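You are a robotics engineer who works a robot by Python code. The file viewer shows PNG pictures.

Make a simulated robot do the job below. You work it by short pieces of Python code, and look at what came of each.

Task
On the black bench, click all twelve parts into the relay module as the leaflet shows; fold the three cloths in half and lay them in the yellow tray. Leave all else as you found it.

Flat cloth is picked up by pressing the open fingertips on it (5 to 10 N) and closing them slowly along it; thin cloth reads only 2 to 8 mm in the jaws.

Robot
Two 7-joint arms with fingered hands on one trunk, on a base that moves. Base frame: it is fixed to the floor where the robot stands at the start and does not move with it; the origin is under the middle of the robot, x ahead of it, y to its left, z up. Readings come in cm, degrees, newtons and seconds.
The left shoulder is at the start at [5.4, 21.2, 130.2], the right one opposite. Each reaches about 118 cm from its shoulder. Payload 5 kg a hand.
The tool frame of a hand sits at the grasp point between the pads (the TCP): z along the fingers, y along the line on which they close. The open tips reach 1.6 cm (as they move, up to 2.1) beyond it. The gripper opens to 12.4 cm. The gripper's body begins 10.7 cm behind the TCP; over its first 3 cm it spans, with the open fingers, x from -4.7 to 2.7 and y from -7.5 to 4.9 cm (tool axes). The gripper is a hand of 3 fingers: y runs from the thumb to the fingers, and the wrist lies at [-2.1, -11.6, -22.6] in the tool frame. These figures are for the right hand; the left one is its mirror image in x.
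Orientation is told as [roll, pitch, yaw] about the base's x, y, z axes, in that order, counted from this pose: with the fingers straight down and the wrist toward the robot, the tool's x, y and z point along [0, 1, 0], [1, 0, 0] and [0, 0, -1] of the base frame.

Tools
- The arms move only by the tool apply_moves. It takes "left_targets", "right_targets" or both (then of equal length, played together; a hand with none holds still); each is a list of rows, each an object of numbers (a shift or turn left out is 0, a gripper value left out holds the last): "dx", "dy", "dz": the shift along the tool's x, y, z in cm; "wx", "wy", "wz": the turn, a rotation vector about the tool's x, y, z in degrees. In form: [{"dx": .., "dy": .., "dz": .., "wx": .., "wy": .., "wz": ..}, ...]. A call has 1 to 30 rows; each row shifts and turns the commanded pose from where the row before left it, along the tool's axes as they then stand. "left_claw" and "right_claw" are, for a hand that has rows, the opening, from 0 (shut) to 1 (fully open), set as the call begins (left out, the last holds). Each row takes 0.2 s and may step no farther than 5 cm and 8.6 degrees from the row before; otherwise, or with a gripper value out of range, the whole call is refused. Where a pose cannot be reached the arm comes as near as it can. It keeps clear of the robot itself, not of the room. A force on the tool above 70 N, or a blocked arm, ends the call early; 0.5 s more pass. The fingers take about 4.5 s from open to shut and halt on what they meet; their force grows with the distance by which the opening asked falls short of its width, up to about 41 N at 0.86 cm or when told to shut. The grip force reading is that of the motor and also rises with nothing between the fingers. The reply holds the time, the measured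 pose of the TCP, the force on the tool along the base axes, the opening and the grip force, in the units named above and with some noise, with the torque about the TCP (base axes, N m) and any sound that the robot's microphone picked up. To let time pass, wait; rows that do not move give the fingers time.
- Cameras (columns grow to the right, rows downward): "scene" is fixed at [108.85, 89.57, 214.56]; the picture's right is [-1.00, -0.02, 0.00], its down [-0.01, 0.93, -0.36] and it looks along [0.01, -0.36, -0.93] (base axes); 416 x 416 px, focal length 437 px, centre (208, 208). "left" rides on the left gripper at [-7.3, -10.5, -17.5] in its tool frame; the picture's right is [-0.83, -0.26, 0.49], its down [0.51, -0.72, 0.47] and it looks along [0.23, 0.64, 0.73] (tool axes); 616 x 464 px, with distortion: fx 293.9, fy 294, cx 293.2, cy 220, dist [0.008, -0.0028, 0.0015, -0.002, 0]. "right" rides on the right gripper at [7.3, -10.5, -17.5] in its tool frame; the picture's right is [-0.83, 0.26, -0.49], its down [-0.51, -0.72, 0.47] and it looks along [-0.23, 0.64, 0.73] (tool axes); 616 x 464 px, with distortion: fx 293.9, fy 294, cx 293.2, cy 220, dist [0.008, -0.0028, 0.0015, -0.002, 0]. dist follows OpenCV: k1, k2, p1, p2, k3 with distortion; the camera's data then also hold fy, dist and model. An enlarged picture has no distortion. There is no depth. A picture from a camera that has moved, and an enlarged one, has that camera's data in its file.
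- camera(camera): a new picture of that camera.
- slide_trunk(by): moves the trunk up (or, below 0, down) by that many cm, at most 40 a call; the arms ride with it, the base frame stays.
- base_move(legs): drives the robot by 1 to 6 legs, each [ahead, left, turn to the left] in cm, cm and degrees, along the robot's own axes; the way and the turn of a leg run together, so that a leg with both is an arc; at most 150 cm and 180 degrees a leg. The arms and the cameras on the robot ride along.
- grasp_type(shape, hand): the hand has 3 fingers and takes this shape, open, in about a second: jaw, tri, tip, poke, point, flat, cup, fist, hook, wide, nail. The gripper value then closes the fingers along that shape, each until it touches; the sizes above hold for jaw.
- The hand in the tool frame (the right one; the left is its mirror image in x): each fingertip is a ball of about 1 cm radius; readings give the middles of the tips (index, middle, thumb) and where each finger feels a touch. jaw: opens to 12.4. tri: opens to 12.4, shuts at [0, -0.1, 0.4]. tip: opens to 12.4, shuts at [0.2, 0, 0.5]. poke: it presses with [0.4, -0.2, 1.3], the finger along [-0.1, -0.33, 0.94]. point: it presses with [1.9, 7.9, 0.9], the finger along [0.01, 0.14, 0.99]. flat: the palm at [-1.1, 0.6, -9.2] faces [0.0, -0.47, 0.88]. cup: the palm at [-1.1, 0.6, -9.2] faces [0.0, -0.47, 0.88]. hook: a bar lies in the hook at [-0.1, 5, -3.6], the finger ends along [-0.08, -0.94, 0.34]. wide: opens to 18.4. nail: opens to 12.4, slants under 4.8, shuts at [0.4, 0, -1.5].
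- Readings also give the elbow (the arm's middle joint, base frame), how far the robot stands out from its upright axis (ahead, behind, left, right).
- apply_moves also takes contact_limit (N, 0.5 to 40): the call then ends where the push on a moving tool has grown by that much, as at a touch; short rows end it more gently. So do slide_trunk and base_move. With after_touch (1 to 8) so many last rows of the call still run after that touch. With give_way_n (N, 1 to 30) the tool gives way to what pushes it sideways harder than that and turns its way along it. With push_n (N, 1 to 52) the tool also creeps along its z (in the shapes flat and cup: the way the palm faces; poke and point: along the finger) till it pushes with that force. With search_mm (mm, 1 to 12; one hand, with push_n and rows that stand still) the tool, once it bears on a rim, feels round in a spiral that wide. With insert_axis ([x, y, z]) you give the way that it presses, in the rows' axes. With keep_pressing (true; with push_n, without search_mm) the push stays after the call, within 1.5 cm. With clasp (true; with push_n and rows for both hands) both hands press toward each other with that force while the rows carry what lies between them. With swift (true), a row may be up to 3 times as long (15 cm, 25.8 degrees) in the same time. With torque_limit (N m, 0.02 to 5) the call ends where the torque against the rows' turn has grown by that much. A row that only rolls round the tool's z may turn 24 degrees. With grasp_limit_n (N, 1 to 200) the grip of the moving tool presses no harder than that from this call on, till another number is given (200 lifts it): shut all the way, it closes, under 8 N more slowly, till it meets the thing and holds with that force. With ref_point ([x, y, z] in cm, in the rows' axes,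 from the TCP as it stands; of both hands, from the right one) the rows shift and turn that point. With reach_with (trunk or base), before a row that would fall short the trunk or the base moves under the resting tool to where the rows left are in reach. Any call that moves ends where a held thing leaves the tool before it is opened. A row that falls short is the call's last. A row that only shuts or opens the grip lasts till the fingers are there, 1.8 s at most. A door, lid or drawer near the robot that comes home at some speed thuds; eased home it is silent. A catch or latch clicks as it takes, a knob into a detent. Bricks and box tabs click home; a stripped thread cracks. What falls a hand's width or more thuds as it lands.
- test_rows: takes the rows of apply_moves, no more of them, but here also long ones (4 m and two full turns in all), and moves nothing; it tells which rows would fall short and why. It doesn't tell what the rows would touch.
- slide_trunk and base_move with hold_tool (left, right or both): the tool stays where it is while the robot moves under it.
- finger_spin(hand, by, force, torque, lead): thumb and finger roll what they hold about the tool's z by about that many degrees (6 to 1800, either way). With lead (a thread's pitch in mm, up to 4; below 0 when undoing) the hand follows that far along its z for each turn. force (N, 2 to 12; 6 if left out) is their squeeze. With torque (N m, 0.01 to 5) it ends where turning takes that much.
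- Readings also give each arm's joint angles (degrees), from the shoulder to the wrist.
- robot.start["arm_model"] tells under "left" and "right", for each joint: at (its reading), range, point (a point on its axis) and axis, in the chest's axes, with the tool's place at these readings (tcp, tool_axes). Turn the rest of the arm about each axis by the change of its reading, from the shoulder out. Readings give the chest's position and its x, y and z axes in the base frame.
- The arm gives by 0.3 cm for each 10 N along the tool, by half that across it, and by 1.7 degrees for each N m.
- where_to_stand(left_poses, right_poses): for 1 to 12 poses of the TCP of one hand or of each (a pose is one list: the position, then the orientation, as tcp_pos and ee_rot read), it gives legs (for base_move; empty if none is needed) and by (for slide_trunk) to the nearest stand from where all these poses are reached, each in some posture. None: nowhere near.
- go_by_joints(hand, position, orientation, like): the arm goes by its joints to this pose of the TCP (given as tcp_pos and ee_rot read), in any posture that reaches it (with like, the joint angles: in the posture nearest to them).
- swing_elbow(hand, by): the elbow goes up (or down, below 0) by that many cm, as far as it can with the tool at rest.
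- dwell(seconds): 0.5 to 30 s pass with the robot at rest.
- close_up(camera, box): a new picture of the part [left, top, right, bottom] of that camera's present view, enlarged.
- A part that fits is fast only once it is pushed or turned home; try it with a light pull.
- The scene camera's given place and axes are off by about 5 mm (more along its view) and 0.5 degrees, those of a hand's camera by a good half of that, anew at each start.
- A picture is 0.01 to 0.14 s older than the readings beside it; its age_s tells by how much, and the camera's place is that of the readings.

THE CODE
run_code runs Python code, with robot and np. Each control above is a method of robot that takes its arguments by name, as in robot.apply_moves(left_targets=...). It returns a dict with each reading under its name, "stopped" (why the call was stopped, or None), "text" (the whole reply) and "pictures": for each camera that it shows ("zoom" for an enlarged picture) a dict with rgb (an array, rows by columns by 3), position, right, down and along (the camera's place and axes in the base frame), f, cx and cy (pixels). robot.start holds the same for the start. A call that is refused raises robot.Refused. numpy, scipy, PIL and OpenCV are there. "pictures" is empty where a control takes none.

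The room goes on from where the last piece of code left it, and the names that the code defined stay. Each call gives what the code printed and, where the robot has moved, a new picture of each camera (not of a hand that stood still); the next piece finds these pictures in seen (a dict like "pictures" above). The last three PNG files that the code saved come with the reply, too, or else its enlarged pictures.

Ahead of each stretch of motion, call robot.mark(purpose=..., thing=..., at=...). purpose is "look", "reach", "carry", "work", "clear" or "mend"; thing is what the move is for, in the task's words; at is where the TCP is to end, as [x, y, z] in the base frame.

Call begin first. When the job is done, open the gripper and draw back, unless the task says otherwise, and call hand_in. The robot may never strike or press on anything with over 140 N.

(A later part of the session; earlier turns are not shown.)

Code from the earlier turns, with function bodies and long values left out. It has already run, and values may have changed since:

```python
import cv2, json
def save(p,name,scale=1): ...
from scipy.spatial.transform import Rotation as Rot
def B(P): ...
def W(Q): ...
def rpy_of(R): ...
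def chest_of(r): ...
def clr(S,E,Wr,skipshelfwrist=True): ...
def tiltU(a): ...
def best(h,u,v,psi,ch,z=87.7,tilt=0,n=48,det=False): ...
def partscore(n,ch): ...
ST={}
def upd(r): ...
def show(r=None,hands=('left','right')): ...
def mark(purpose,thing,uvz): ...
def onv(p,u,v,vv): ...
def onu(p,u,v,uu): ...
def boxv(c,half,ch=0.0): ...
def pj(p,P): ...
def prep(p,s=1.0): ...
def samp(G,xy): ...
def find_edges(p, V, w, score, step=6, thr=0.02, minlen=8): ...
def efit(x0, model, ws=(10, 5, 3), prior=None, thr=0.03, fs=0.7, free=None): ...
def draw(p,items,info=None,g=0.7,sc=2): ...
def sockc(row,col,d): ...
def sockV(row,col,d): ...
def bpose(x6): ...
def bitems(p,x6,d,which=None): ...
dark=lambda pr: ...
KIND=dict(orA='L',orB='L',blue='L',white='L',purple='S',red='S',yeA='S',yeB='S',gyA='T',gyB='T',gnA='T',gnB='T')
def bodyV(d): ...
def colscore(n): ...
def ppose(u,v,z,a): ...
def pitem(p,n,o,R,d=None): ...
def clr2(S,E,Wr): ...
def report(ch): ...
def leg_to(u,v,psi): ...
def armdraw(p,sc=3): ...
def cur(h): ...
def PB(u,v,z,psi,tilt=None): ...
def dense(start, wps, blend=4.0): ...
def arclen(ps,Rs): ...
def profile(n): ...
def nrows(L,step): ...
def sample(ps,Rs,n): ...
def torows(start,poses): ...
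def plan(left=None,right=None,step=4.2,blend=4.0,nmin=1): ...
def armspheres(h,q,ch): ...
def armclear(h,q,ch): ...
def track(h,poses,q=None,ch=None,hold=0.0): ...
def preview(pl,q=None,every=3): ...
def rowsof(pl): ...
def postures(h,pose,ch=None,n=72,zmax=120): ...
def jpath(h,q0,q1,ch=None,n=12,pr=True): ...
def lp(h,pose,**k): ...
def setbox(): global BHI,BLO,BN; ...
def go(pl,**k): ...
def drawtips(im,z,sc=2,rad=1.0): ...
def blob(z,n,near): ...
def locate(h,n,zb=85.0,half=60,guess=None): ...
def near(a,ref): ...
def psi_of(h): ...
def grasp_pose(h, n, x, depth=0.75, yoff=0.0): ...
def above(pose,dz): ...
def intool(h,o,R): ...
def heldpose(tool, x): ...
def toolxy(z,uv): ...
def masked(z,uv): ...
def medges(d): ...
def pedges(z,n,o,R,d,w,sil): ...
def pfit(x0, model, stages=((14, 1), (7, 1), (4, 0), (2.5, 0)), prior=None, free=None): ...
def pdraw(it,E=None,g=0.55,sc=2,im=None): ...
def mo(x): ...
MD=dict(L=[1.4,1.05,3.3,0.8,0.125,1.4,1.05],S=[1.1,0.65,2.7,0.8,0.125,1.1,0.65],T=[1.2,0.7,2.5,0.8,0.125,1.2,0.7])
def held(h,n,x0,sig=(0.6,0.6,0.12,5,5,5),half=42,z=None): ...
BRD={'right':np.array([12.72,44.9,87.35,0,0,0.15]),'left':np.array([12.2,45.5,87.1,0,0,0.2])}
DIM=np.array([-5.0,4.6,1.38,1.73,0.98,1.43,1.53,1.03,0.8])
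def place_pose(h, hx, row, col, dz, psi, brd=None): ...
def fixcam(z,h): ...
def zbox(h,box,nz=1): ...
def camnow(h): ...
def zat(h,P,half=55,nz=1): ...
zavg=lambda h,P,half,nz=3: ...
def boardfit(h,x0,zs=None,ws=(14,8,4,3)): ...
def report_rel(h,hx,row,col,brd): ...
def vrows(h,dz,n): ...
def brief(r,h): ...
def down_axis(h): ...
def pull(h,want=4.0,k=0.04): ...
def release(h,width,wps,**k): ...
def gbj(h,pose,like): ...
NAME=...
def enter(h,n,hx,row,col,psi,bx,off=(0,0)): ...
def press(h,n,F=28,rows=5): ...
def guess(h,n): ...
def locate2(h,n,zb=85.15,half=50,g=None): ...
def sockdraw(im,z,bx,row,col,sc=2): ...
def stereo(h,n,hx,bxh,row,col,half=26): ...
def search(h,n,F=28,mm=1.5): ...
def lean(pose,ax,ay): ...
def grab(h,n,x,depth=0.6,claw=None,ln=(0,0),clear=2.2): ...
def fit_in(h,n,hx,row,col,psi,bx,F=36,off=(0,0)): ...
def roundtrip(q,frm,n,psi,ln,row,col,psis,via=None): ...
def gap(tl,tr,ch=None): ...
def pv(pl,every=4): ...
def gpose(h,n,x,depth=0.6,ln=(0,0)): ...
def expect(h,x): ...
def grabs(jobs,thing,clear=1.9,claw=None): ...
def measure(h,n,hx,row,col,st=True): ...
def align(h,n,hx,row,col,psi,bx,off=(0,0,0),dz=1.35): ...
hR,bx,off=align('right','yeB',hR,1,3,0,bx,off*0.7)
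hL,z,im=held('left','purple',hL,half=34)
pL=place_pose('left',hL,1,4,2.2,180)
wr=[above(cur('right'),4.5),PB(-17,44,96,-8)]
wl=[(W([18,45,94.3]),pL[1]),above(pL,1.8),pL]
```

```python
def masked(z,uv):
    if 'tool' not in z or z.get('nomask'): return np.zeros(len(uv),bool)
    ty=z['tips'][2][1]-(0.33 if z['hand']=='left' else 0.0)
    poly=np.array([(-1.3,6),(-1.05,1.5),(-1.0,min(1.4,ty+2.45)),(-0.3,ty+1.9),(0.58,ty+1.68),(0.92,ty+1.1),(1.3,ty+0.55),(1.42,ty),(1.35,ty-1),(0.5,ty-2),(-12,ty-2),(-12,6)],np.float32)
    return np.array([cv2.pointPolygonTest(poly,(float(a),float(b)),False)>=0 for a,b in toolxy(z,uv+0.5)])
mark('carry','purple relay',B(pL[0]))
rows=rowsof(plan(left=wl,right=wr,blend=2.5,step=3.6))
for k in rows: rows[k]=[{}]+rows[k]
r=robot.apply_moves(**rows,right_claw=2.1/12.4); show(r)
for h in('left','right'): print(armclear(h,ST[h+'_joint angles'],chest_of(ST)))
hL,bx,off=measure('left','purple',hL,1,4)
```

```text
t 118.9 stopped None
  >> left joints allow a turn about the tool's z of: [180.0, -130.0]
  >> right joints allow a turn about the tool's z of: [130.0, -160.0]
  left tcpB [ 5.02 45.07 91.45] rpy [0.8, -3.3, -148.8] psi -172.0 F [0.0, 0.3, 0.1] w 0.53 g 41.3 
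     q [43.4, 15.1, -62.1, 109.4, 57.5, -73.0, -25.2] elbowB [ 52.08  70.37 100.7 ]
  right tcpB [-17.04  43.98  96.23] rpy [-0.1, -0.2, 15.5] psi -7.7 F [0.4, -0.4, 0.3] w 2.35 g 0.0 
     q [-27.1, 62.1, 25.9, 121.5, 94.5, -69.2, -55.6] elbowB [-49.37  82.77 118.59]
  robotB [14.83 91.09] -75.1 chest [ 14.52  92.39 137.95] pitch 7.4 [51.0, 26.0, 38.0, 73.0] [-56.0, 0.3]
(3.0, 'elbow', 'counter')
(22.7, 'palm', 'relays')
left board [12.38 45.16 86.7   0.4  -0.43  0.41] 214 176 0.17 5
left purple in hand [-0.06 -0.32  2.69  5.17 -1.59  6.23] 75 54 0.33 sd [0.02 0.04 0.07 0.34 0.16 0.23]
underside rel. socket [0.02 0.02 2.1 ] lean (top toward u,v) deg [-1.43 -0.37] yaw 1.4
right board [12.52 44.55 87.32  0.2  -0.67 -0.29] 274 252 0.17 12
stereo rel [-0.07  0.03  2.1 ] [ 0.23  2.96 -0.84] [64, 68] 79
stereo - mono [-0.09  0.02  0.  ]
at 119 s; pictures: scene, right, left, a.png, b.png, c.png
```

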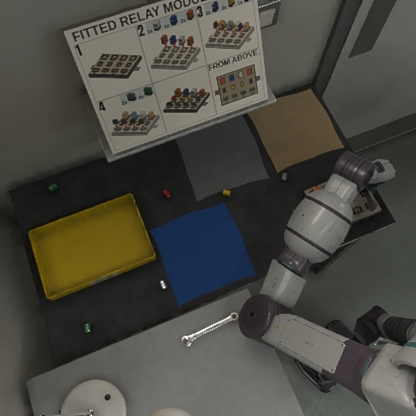

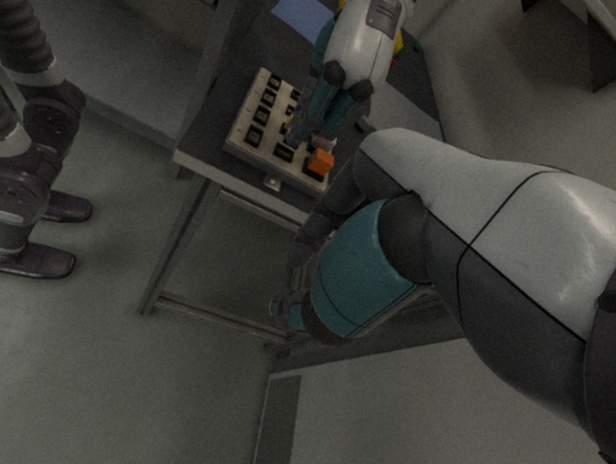

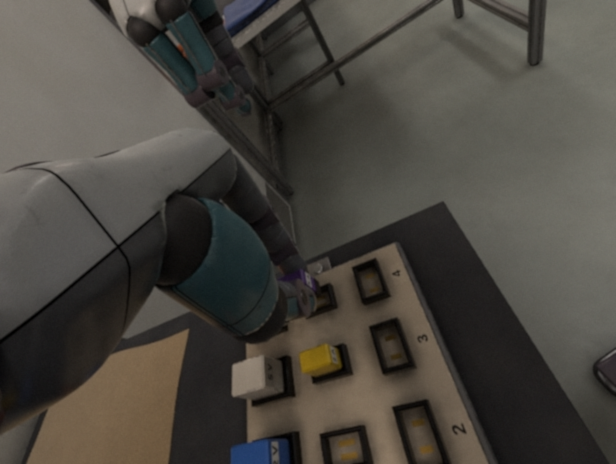

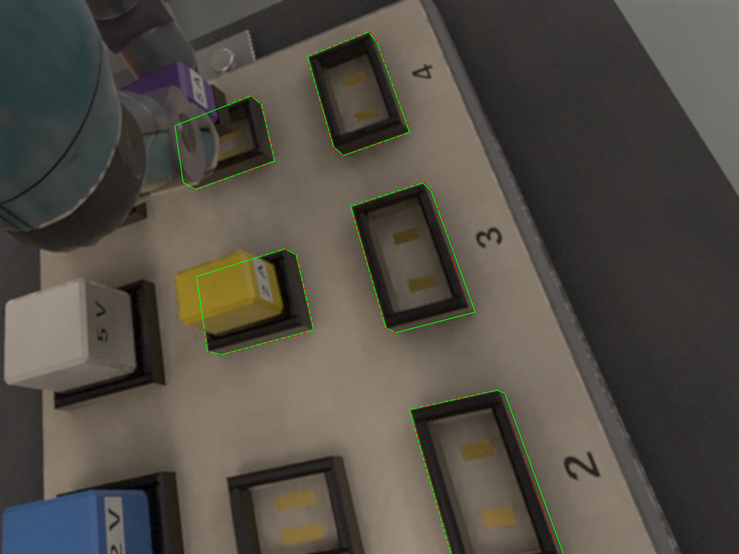

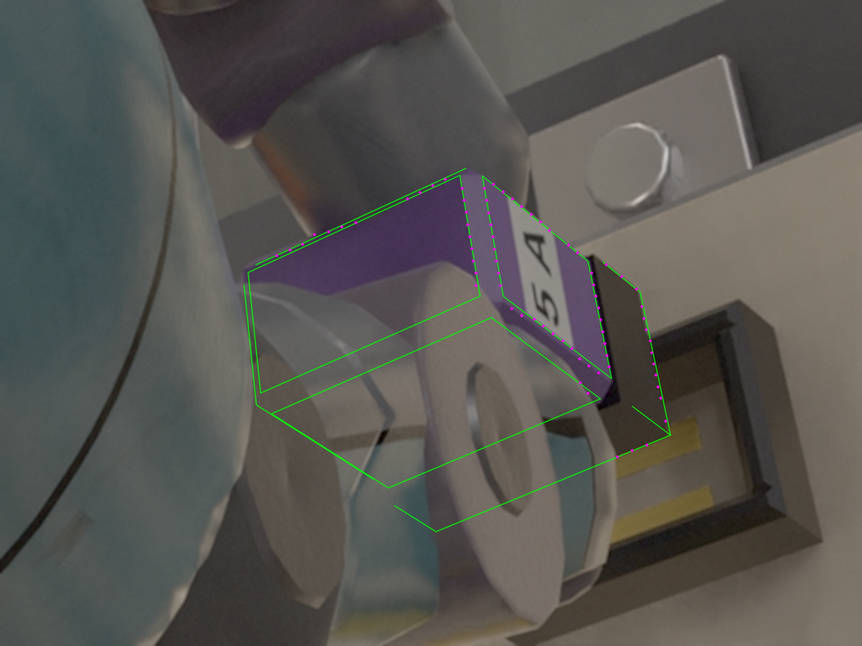

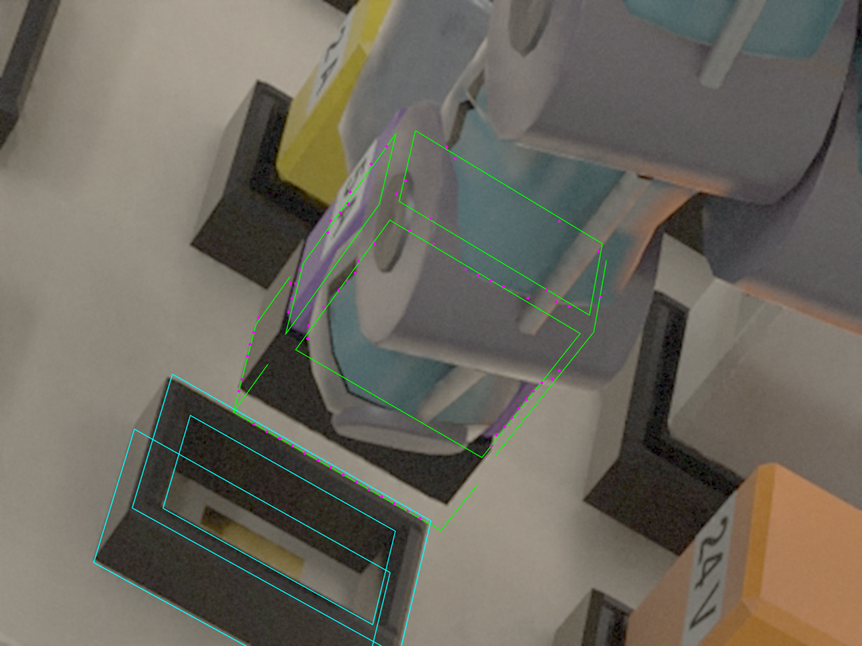

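```python
def stereo(h,n,hx,bxh,row,col,half=26):
    o_='right' if h=='left' else 'left'
    bo,zo,im0=boardfit(o_,BRD.get(o_+'_park',BRD[o_]),ws=(20,10,4,3)); BRD[o_+'_park']=bo
    o,R=heldpose(cur(h),hx); ob,Rb=bpose(bxh); rel=Rb.T@(o-ob); Rr=Rb.T@R; ob2,Rb2=bpose(bo)
    z1=zat(h,cur(h)[0]+cur(h)[1]@np.array([0,0,1.2]),42 if row==0 else 34,3); z2_=zat(o_,ob2+Rb2@(rel+[0,0,1.4]),half,5); z2_['nomask']=True
    def mo(x):
        Rx=Rot.from_rotvec(np.radians(x[3:])).as_matrix()@Rr
        return [(z1,n,ob+Rb@x[:3],Rb@Rx,MD[KIND[n]]),(z2_,n,ob2+Rb2@x[:3],Rb2@Rx,MD[KIND[n]])]
    ry=Rb.T@(o-z1['position']); ry/=np.linalg.norm(ry); best=None
    for t in(-0.3,-0.2,-0.1,0,0.1,0.2):
        x,i=pfit(np.r_[rel+t*ry,0,0,0],mo,stages=((5,0),(4,0),(3,0),(2.5,0)),prior=lambda x:x[3:]/1.0)
        if best is None or i['inl']>best[1]['inl']: best=(x,i)
    x,i=best
    print('stereo rel',x[:3]-sockc(row,col,DIM),x[3:],[len(e) for e in i['E']],i['inl'])
    return x,sockdraw(pdraw(mo(x)[1],i['E'][1],g=0.45),z2_,bo,row,col)
_held=held
def held(h,n,x0,sig=(0.6,0.6,0.03,3,3,5),half=42,z=None): return _held(h,n,x0,sig,half,z)
hL[2]=2.5
hL,bx,off=measure('left','purple',hL,1,4)
```

```text
left board [12.38 45.17 86.72  0.41 -0.54  0.44] 214 178 0.19 5
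left purple in hand [-0.11 -0.4   2.52  4.49 -1.19  5.77] 74 57 0.43 sd [0.01 0.02 0.03 0.23 0.1  0.18]
underside rel. socket [0.1  0.08 2.26] lean (top toward u,v) deg [-0.66  0.09] yaw 1.8
right board [12.53 44.55 87.31  0.21 -0.67 -0.28] 269 253 0.18 12
stereo rel [0.11 0.08 2.26] [ 0.11 -0.07 -0.16] [75, 81] 109
stereo - mono [0.01 0.01 0.  ]
at 119 s; pictures: a.png, b.png, c.png
```

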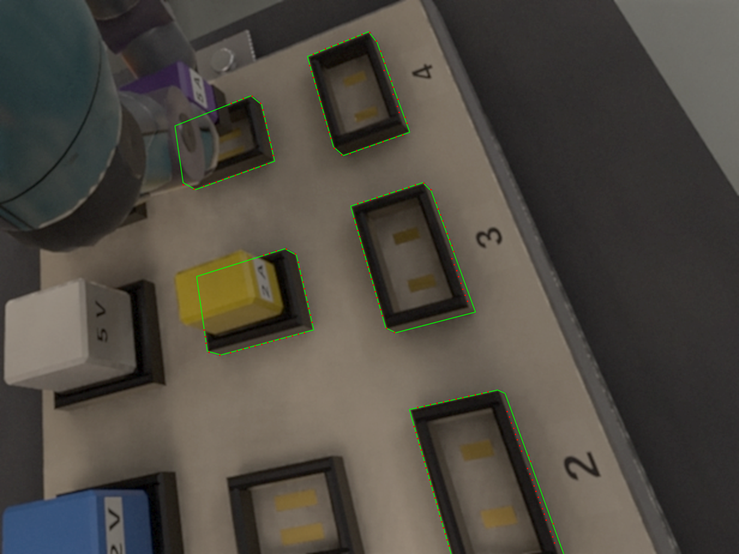

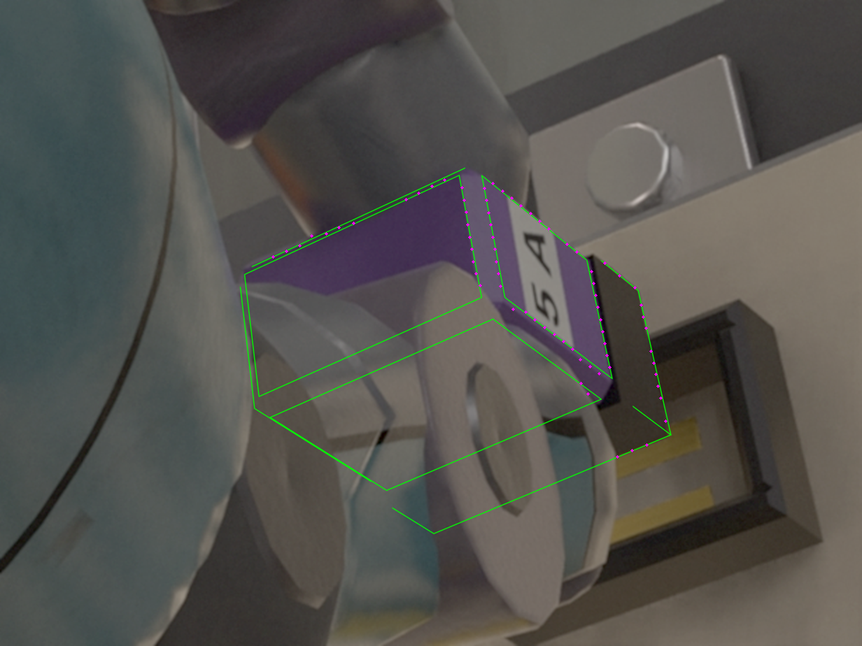

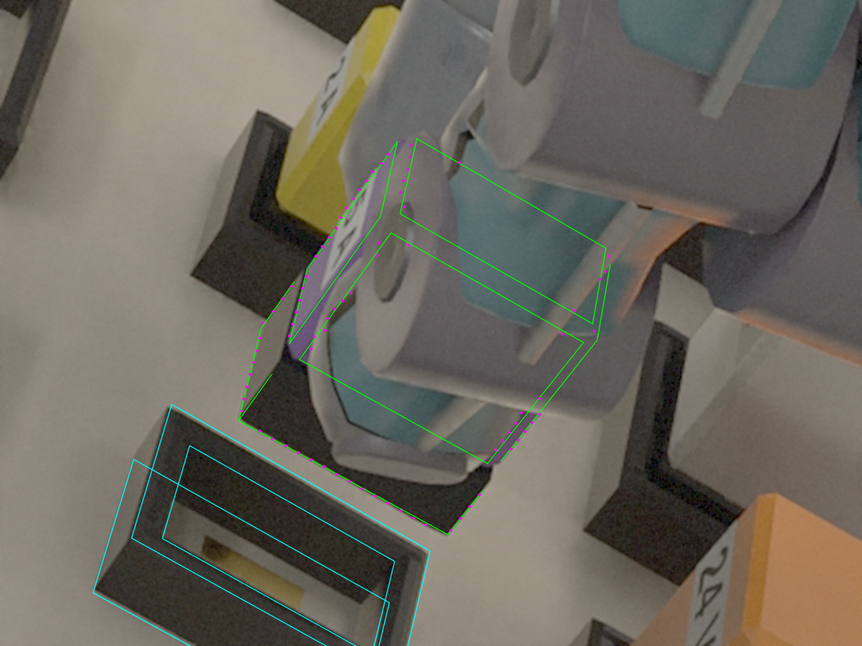

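```python
ok=fit_in('left','purple',hL,1,4,180,bx,F=34,off=-off[:2]*0.8)
print(armclear('left',ST['left_joint angles'],chest_of(ST)))
gr=guess('left','red'); LR=(-4,10)
hv=lean(PB(gr[0]-0.3,gr[1]+0.6,90.0,-159),*LR)
wl=[above(cur('left'),4.5),lean(PB(45,31,93.5,-166),*LR),lean(PB(58,24.5,91.3,-160),*LR),hv]
pv(plan(left=wl,blend=3),every=3)
```

```text
t 121.5 stopped: stopped in row 11 (left hand): the force on the tool changed by as much as was asked; the commanded pose now lies on the row's line, as far along as the tool got | ["stopped in row 11 (left hand): the force on the tool changed by as much as was asked; the commanded pose now lies on the row's line, as far along as the tool got"]
   tcp [ 4.96 45.01 89.72] [0.4, -3.9, -150.6] F [0.4, -0.5, -1.0] None T [-0.05, -0.03, 0.03] w 0.53 g 41.0 touch [[-0.27, 0.51, 0.46], None, [-0.17, -0.78, 0.26]]
underside rel. socket [0.   0.01 0.53] lean (top toward u,v) deg [-0.03 -0.21] yaw -0.0
t 122.8 stopped: None | ['heard: snap']
   tcp [ 4.94 45.   89.22] [0.7, -4.4, -150.5] F [4.5, 4.4, 34.2] [3.71, 2.34, 17.85] T [0.06, -0.04, 0.13] w 0.61 g 40.9 touch [[-0.35, 0.4, 0.28], None, [-0.11, -0.76, 0.3]]
underside rel. socket [-0.05 -0.01  0.03] lean (top toward u,v) deg [0.43 0.13] yaw 0.1
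t 124.0 stopped: None | []
   tcp [ 4.93 44.99 89.34] [0.5, -4.0, -150.6] F [-0.1, 2.9, -3.0] [0.16, 3.14, -2.54] T [-0.01, 0.0, 0.07] w 0.61 g 40.8 touch [[-0.34, 0.4, 0.42], None, [-0.14, -0.8, 0.36]]
   rose 0.12 for 1.68 asked
holds
(2.7, 'elbow', 'counter')
left 18 rows; worst (3.0, 'elbow', 'counter')
    [ 4.9 45.  90.7] [ 43  15 -62 108  59 -72 -28] el [ 52  70 101] err 0.0 (3.0, 'elbow', 'counter')
    [13.4 42.  93.8] [ 45  22 -57 111  65 -73 -32] el [ 58  71 103] err 0.0 (5.4, 'elbow', 'counter')
    [25.  38.  93.7] [ 46  31 -51 108  72 -71 -41] el [ 64  75 106] err 0.0 (7.9, 'elbow', 'counter')
    [36.6 33.9 93.6] [ 46  37 -46 101  79 -70 -53] el [ 68  77 108] err 0.0 (7.5, 'elbow', 'lampH')
    [48.  29.5 93. ] [ 48  40 -42  90  85 -70 -64] el [ 70  78 110] err 0.0 (5.0, 'elbow', 'lampH')
    [58.9 24.2 91. ] [ 52  38 -40  72  88 -71 -76] el [ 70  75 112] err 0.0 (4.2, 'elbow', 'lampH')
    [62.5 22.7 90. ] [ 54  36 -40  65  89 -72 -81] el [ 69  73 112] err 0.0 (4.2, 'elbow', 'lampH')
every row is in reach
at 124 s; pictures: scene, left
```

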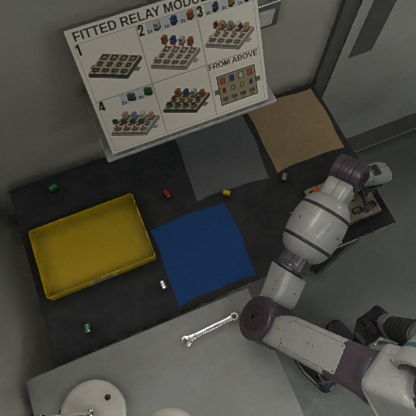

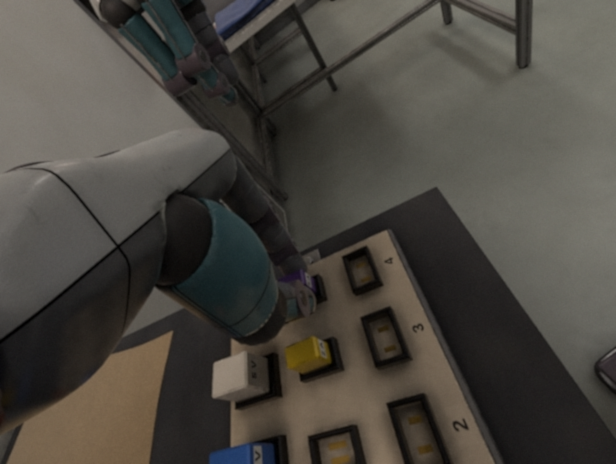

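```python
mark('reach','red relay',B(hv[0]))
release('left',2.2,wl,blend=3)
x,z,im=locate2('left','red',zb=85.05); save(im,'a.png',0.8)
```

```text
t 130.0 stopped None
  >> left joints allow a turn about the tool's z of: [110.0, -280.0]
  left tcpB [62.47 22.59 89.93] rpy [10.0, -4.3, -136.4] psi -159.6 F [-0.2, 0.0, 0.0] w 2.34 g 0.1 
     q [53.9, 36.1, -39.0, 64.3, 88.6, -72.6, -81.2] elbowB [ 68.88  72.89 112.18]
  robotB [14.83 91.09] -75.1 chest [ 14.47  92.38 137.95] pitch 7.4 [81.0, 26.0, 57.0, 73.0] [-56.1, 0.3]
   (4.5, 'elbow', 'lampH')
red left at [ 63.09  22.15 107.72  85.24] 65 51 0.24 sd [0.02 0.03 0.27 0.04] guess [ 62.83  22.07 107.41]
at 130 s; pictures: scene, left, a.png
```

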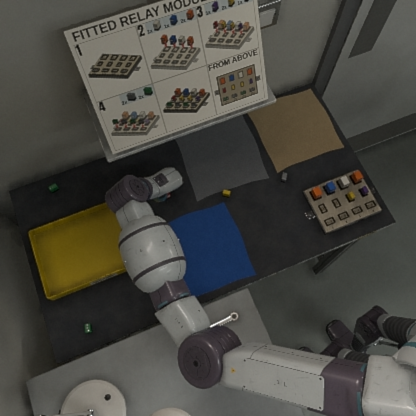

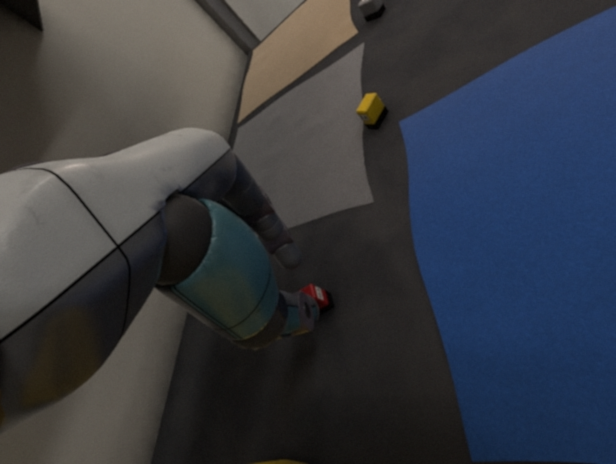

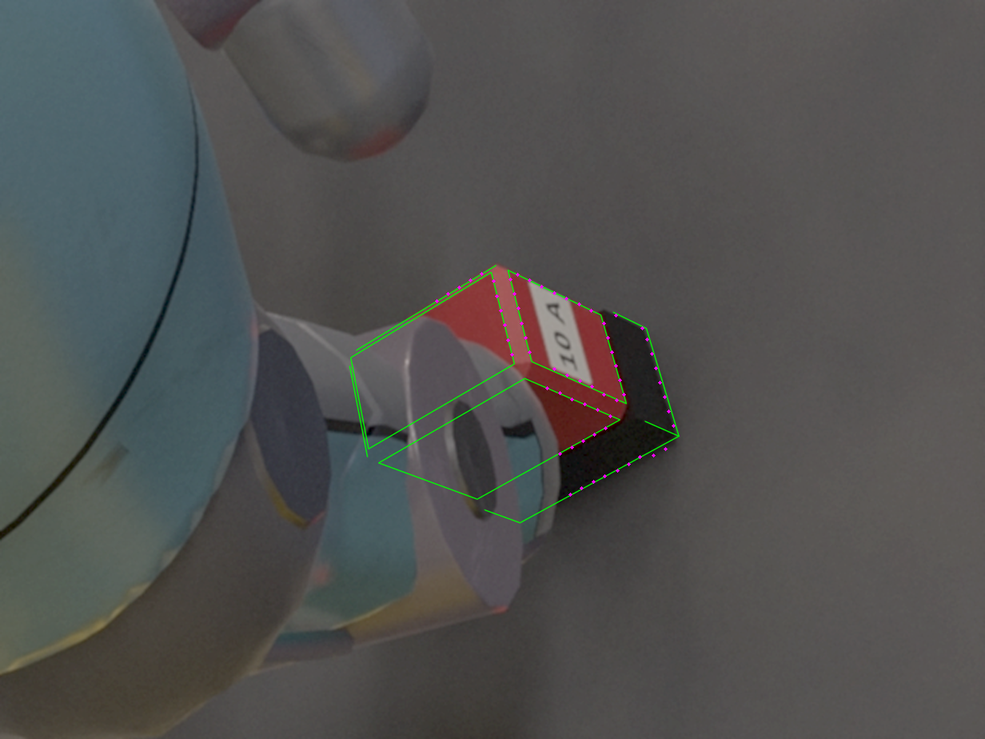

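```python
def reheight(x,z,n,zb):
    o=W([x[0],x[1],x[3]+1.5]); d=o-z['position']; o=o+d*(zb-x[3])/d[2]; b=B(o); return np.array([b[0],b[1],x[2],zb])
x=reheight(x,z,'red',85.1); print(x)
HYAW={'left':6.0,'right':-5.0}
H=grabs({'left':('red',x,0.6,(-4,8))},'red relay',claw=2.7/12.4); hL=H['left']
def nominal(h,hx):
    n=hx.copy(); n[5]=HYAW[h]; return n
pL=place_pose('left',nominal('left',hL),1,1,2.2,180); print(rpy_of(pL[1]),B(pL[0]))
wl=[(cur('left')[0]+W([-1,1.5,3.2])-W([0,0,0]),cur('left')[1]),lean(PB(45,35,93,-166),-4,8),above(pL,1.2),pL]
pv(plan(left=wl,blend=2.5),every=3)
```

```text
[ 63.04  22.05 107.72  85.1 ]
clearance left (4.4, 'wrist', 'shelf')
t 132.9 stopped: None | []
   tcp [63.15 22.08 87.59] [8.1, -3.8, -135.1] F [-0.1, 0.3, 0.4] [-0.07, 0.3, 0.4] T [-0.02, -0.03, 0.04] w 0.8 g 41.1 touch [[-0.2, 0.99, 0.36], None, [0.03, -0.31, 0.39]]
expected [-0.37 -0.05  2.47] [ 3.51 -8.23  6.  ]
left red in hand [-0.26  0.04  2.47  7.01 -7.6   8.41] 79 57 0.29 sd [0.01 0.02 0.03 0.24 0.09 0.21]
[   6.89   -6.8  -150.76] [19.89 45.28 91.45]
left 15 rows; worst (4.1, 'elbow', 'lampH')
    [62.8 22.6 88.7] [ 54  35 -39  62  88 -73 -81] el [ 68  72 112] err 0.0 (5.0, 'elbow', 'lampH')
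    [55.  28.4 91.7] [ 48  40 -40  82  87 -72 -69] el [ 71  78 111] err 0.0 (4.3, 'elbow', 'lampH')
    [45.  34.9 92.9] [ 43  42 -42  99  84 -70 -60] el [ 71  81 109] err 0.0 (4.9, 'elbow', 'lampH')
    [34.  39.5 92.8] [ 41  39 -45 109  78 -69 -51] el [ 69  81 107] err 0.0 (7.9, 'elbow', 'lampH')
    [22.9 44.1 92.7] [ 39  33 -51 116  70 -69 -42] el [ 65  79 104] err 0.0 (6.0, 'elbow', 'counter')
    [19.9 45.3 91.5] [ 38  31 -53 116  67 -68 -41] el [ 63  79 102] err 0.0 (4.8, 'elbow', 'counter')
every row is in reach
at 133 s; pictures: scene, left, left.png
```

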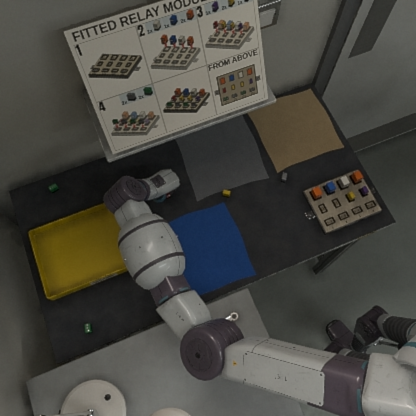

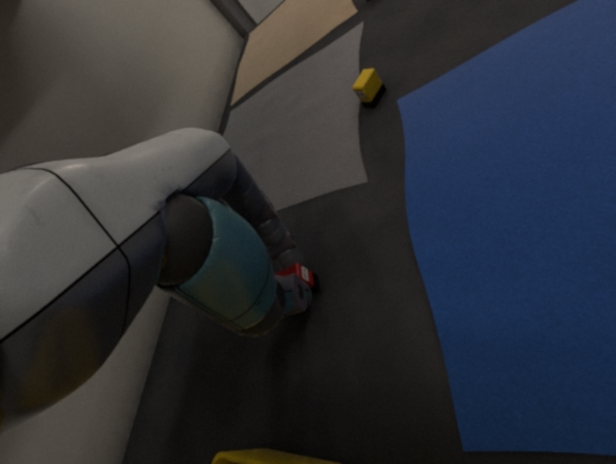

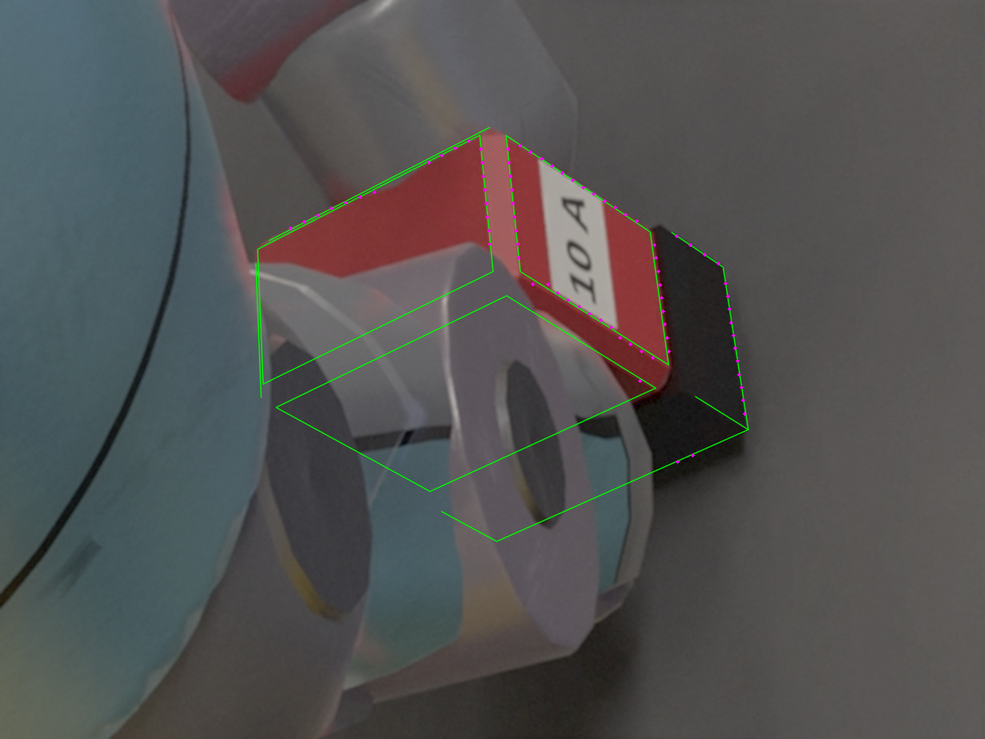

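```python
mark('carry','red relay',B(pL[0]))
go(plan(left=wl,blend=2.5)); hL,bx,off=measure('left','red',hL,1,1)
```

```text
t 136.4 stopped None
  >> left joints allow a turn about the tool's z of: [220.0, -120.0]
  left tcpB [19.85 45.13 91.5 ] rpy [6.7, -6.7, -150.4] psi -173.6 F [-0.1, 0.2, 0.3] w 0.8 g 41.6 
     q [38.8, 31.5, -53.5, 116.0, 67.2, -67.4, -40.2] elbowB [ 63.36  78.71 102.79]
  robotB [14.83 91.09] -75.1 chest [ 14.49  92.46 138.  ] pitch 7.2 [53.0, 26.0, 53.0, 73.0] [-56.1, 0.3]
   left (5.2, 'elbow', 'counter') tips [[-0.3, 1.48, 0.47], [1.23, -0.34, -7.12], [0.13, -0.99, 0.29]]
left board [12.45 45.15 86.71  0.17 -0.15  0.41] 276 265 0.24 8
left red in hand [-0.3   0.04  2.47  6.3  -7.87  8.27] 75 54 0.38 sd [0.01 0.02 0.03 0.25 0.1  0.21]
underside rel. socket [-0.12 -0.09  2.31] lean (top toward u,v) deg [ 0.1  -0.56] yaw -1.9
right board [12.56 44.55 87.41  0.16 -0.71 -0.3 ] 304 285 0.15 12
stereo rel [-0.1  -0.07  2.3 ] [ 0.42 -0.35 -0.18] [76, 78] 105
stereo - mono [ 0.02  0.02 -0.01]
at 136 s; pictures: scene, left, a.png, b.png, c.png
```

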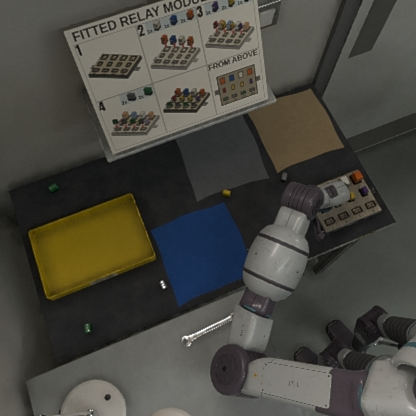

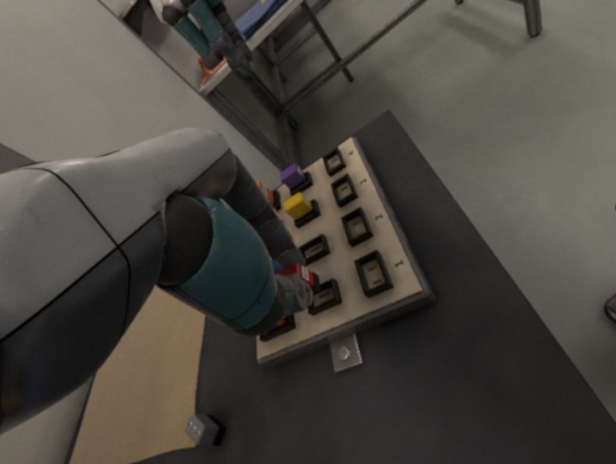

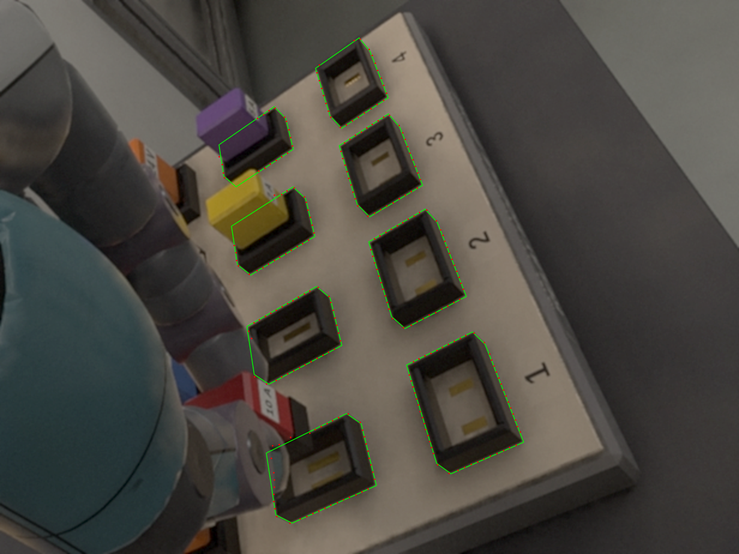

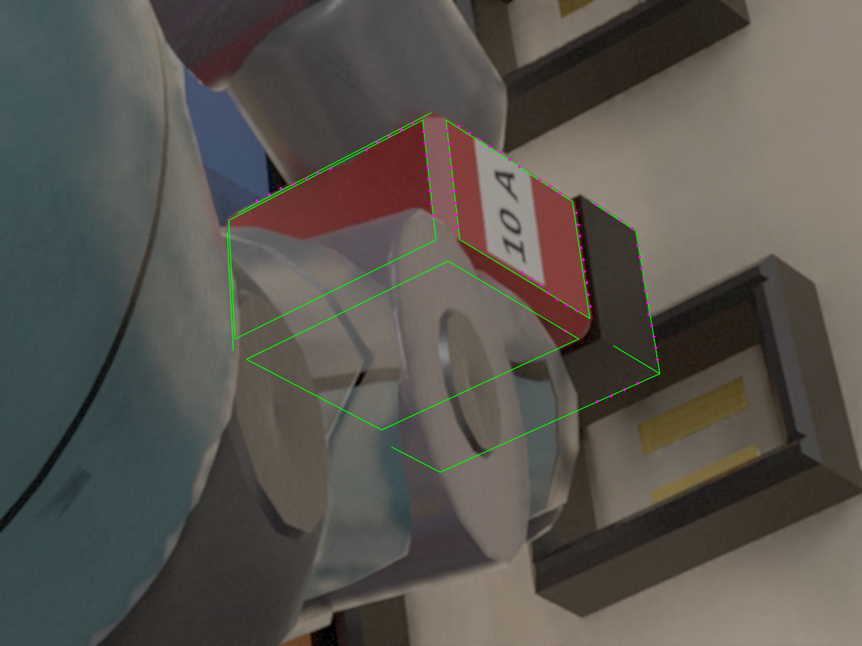

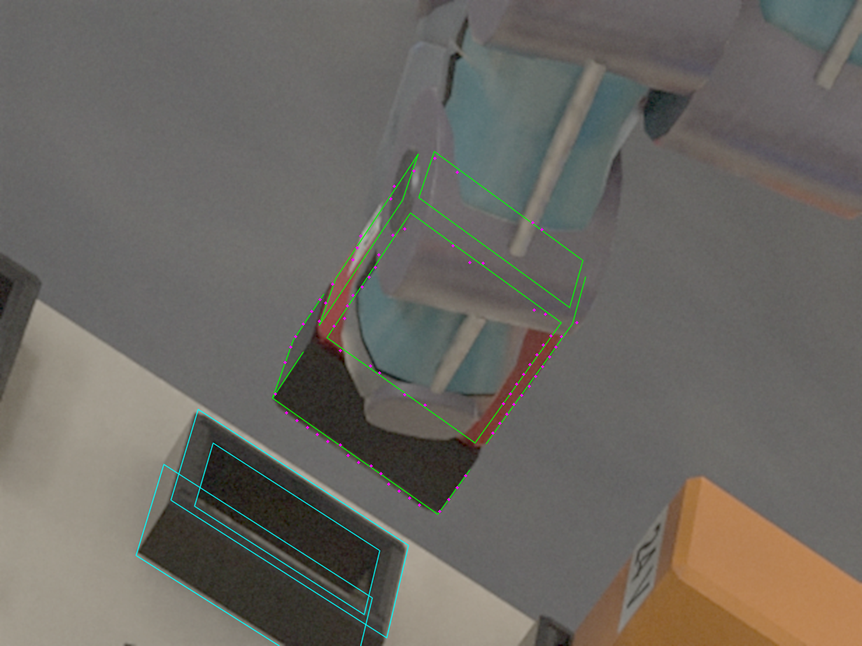

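```python
ok=fit_in('left','red',hL,1,1,180,bx,F=34,off=-off[:2]*0.8)
gy=guess('left','yeA'); LY=(-4,3)
hv=lean(PB(gy[0]+0.7,gy[1]+0.8,90.2,-123),*LY)
wl=[above(cur('left'),4.3),lean(PB(38,35,92.5,-138),*LY),hv]
pv(plan(left=wl,blend=2.5),every=3)
```

```text
t 139.0 stopped: stopped in row 10 (left hand): the force on the tool changed by as much as was asked; the commanded pose now lies on the row's line, as far along as the tool got | ["stopped in row 10 (left hand): the force on the tool changed by as much as was asked; the commanded pose now lies on the row's line, as far along as the tool got"]
   tcp [19.94 45.22 89.9 ] [7.5, -6.6, -148.7] F [0.1, -0.8, 2.6] None T [-0.06, -0.01, 0.03] w 0.82 g 40.6 touch [[-0.21, 1.0, 0.44], None, [-0.14, -0.29, 0.36]]
underside rel. socket [-0.03 -0.05  0.71] lean (top toward u,v) deg [-0.08  0.22] yaw -0.2
t 140.3 stopped: None | ['heard: snap']
   tcp [19.93 45.29 89.17] [7.8, -7.2, -148.5] F [3.4, 2.9, 32.6] [1.77, 1.59, 19.4] T [-0.07, 0.09, 0.1] w 0.83 g 41.0 touch [[-0.23, 0.97, 0.4], None, [-0.01, -0.24, 0.32]]
underside rel. socket [-0.06 -0.   -0.02] lean (top toward u,v) deg [0.47 0.59] yaw 0.1
t 141.6 stopped: None | []
   tcp [19.9  45.26 89.32] [7.4, -6.8, -148.5] F [1.0, 0.8, -4.4] [0.29, 0.78, -2.99] T [-0.03, -0.02, 0.05] w 0.78 g 41.2 touch [[-0.15, 1.04, 0.52], None, [-0.04, -0.3, 0.27]]
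   rose 0.15 for 1.61 asked
holds
left 11 rows; worst (4.7, 'elbow', 'counter')
    [19.9 45.3 90.6] [ 38  32 -54 117  65 -66 -39] el [ 63  80 102] err 0.0 (4.7, 'elbow', 'counter')
    [26.8 41.3 93.2] [ 38  36 -48 116  64 -66 -30] el [ 66  80 104] err 0.0 (6.6, 'elbow', 'counter')
    [36.6 35.8 92.6] [ 38  38 -42 110  60 -64 -21] el [ 68  82 106] err 0.0 (7.9, 'elbow', 'counter')
    [44.9 30.5 90.5] [ 38  38 -39 102  55 -61 -13] el [ 68  82 106] err 0.0 (8.0, 'elbow', 'counter')
    [45.9 29.9 90.2] [ 38  38 -38 101  54 -61 -12] el [ 68  82 106] err 0.0 (8.0, 'elbow', 'counter')
every row is in reach
at 142 s; pictures: scene, left
```

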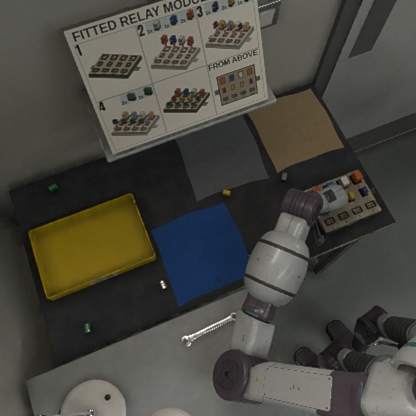

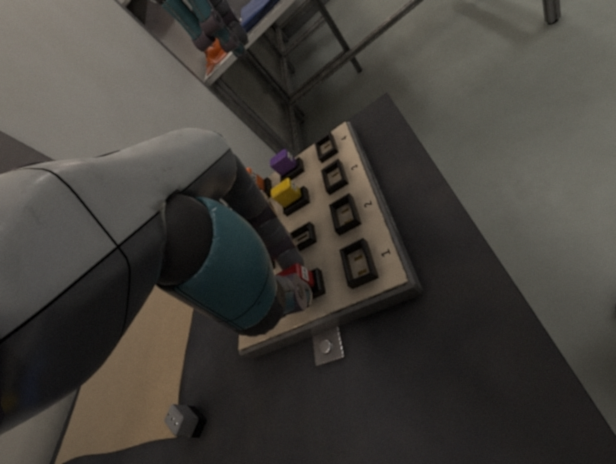

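```python
mark('reach','yellow relay',B(hv[0]))
release('left',2.7,wl,blend=2.5)
x,z,im=locate2('left','yeA',zb=85.1); save(im,'a.png',0.8)
```

```text
t 145.7 stopped None
  >> left joints allow a turn about the tool's z of: [180.0, -160.0]
  left tcpB [45.86 29.76 90.28] rpy [3.0, -3.8, -100.1] psi -123.3 F [-0.3, 0.0, -0.1] w 3.07 g 0.1 
     q [38.2, 38.4, -38.7, 101.0, 53.9, -60.6, -12.4] elbowB [ 68.2   81.66 105.8 ]
  robotB [14.83 91.09] -75.1 chest [ 14.47  92.41 137.98] pitch 7.2 [72.0, 26.0, 59.0, 73.0] [-56.1, 0.2]
   (8.2, 'elbow', 'counter')
yeA left at [ 45.24  28.86 142.97  84.92] 98 88 0.49 sd [0.   0.03 0.21 0.04] guess [ 45.21  29.06 142.99]
at 146 s; pictures: scene, left, a.png
```

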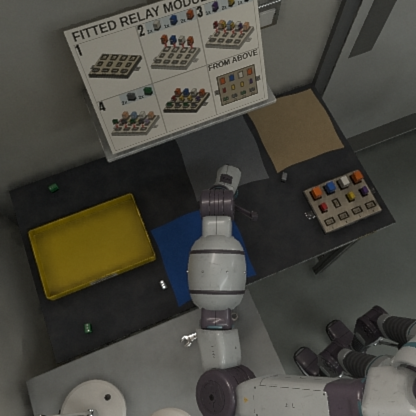

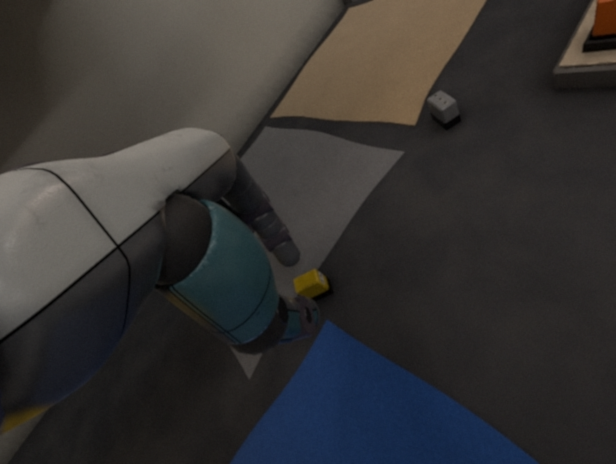

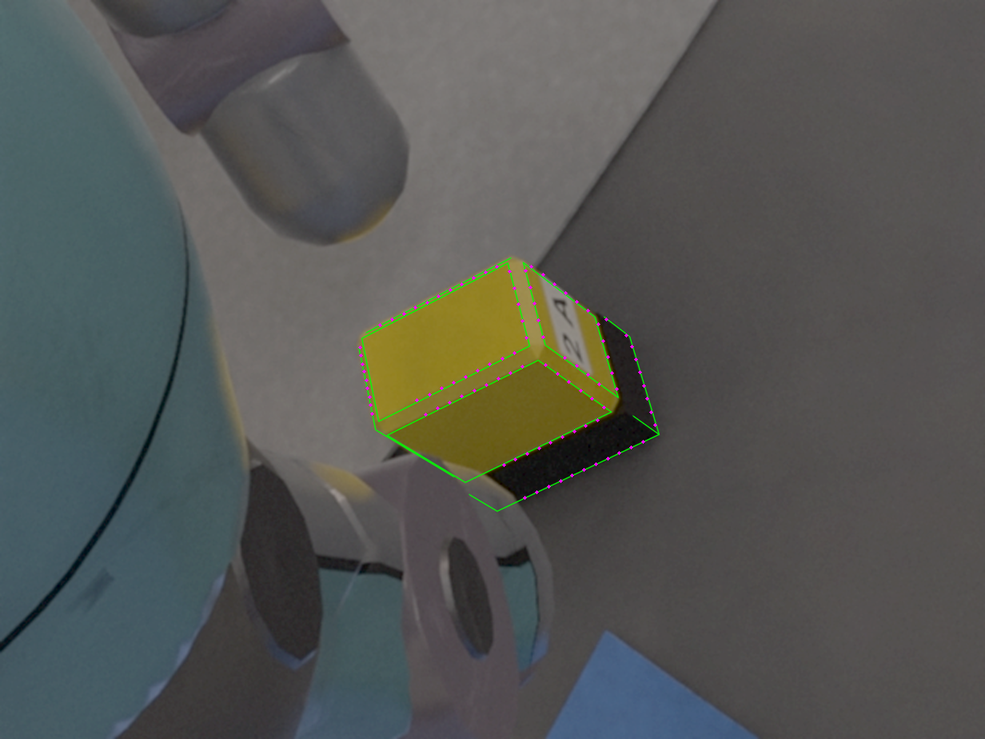

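```python
x=reheight(x,z,'yeA',85.02)
H=grabs({'left':('yeA',x,0.6,(-4,3))},'yellow relay'); hL=H['left']
pL=place_pose('left',nominal('left',hL),1,2,2.4,180); print(rpy_of(pL[1]),B(pL[0]))
wl=[above(cur('left'),4),lean(PB(30,42,93.3,-155),-4,3),above(pL,1.7),pL]
pl=plan(left=wl,blend=2.5); tr=track('left',pl['left']); print(min(t[3] for t in tr),tr[-1][1])
if min(t[3] for t in tr)[0]>2.5 and 0.3<ST['left_width']<1.1:
    mark('carry','yellow relay',B(pL[0]))
    go(pl); hL,bx,off=measure('left','yeA',hL,1,2)
```

```text
clearance left (7.2, 'elbow', 'counter')
t 148.9 stopped: None | []
   tcp [45.29 28.96 87.58] [3.1, -3.9, -99.6] F [0.0, 0.4, 0.3] [0.02, 0.32, 0.34] T [-0.03, -0.01, 0.03] w 0.77 g 41.1 touch [[-0.2, 0.72, 0.42], None, [-0.07, -0.48, 0.34]]
expected [-0.16 -0.12  2.55] [ 3.78 -3.24  6.  ]
left yeA in hand [-0.12 -0.15  2.55  4.51 -3.07  8.79] 65 46 0.28 sd [0.01 0.02 0.03 0.25 0.09 0.21]
[   2.68   -4.49 -150.49] [14.9  45.17 91.67]
(4.5, 'elbow', 'counter') [ 59.59  74.81 102.11]
t 151.8 stopped None
  >> left joints allow a turn about the tool's z of: [180.0, -140.0]
  left tcpB [14.95 45.23 91.71] rpy [2.7, -4.9, -150.4] psi -173.6 F [-0.1, 0.6, 0.1] w 0.74 g 41.1 
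     q [41.4, 25.5, -56.5, 113.6, 65.1, -71.5, -34.4] elbowB [ 59.58  75.02 102.  ]
  robotB [14.83 91.09] -75.1 chest [ 14.51  92.43 137.97] pitch 7.3 [53.0, 26.0, 48.0, 73.0] [-56.1, 0.2]
   left (4.4, 'elbow', 'counter') tips [[-0.25, 1.28, 0.48], [1.26, -0.31, -7.14], [0.01, -1.35, 0.26]]
left board [12.44 45.16 86.76  0.16 -0.36  0.52] 275 264 0.20 8
left yeA in hand [-0.15 -0.15  2.55  4.48 -3.13 10.11] 72 54 0.27 sd [0.01 0.02 0.03 0.2  0.09 0.17]
underside rel. socket [0.05 0.07 2.38] lean (top toward u,v) deg [0.53 0.15] yaw -4.1
right board [12.54 44.52 87.37  0.17 -0.74 -0.29] 287 269 0.12 12
stereo rel [0.06 0.09 2.35] [ 0.53 -0.33  0.15] [74, 87] 110
stereo - mono [ 0.01  0.02 -0.03]
at 152 s; pictures: scene, left, a.png, b.png, c.png
```

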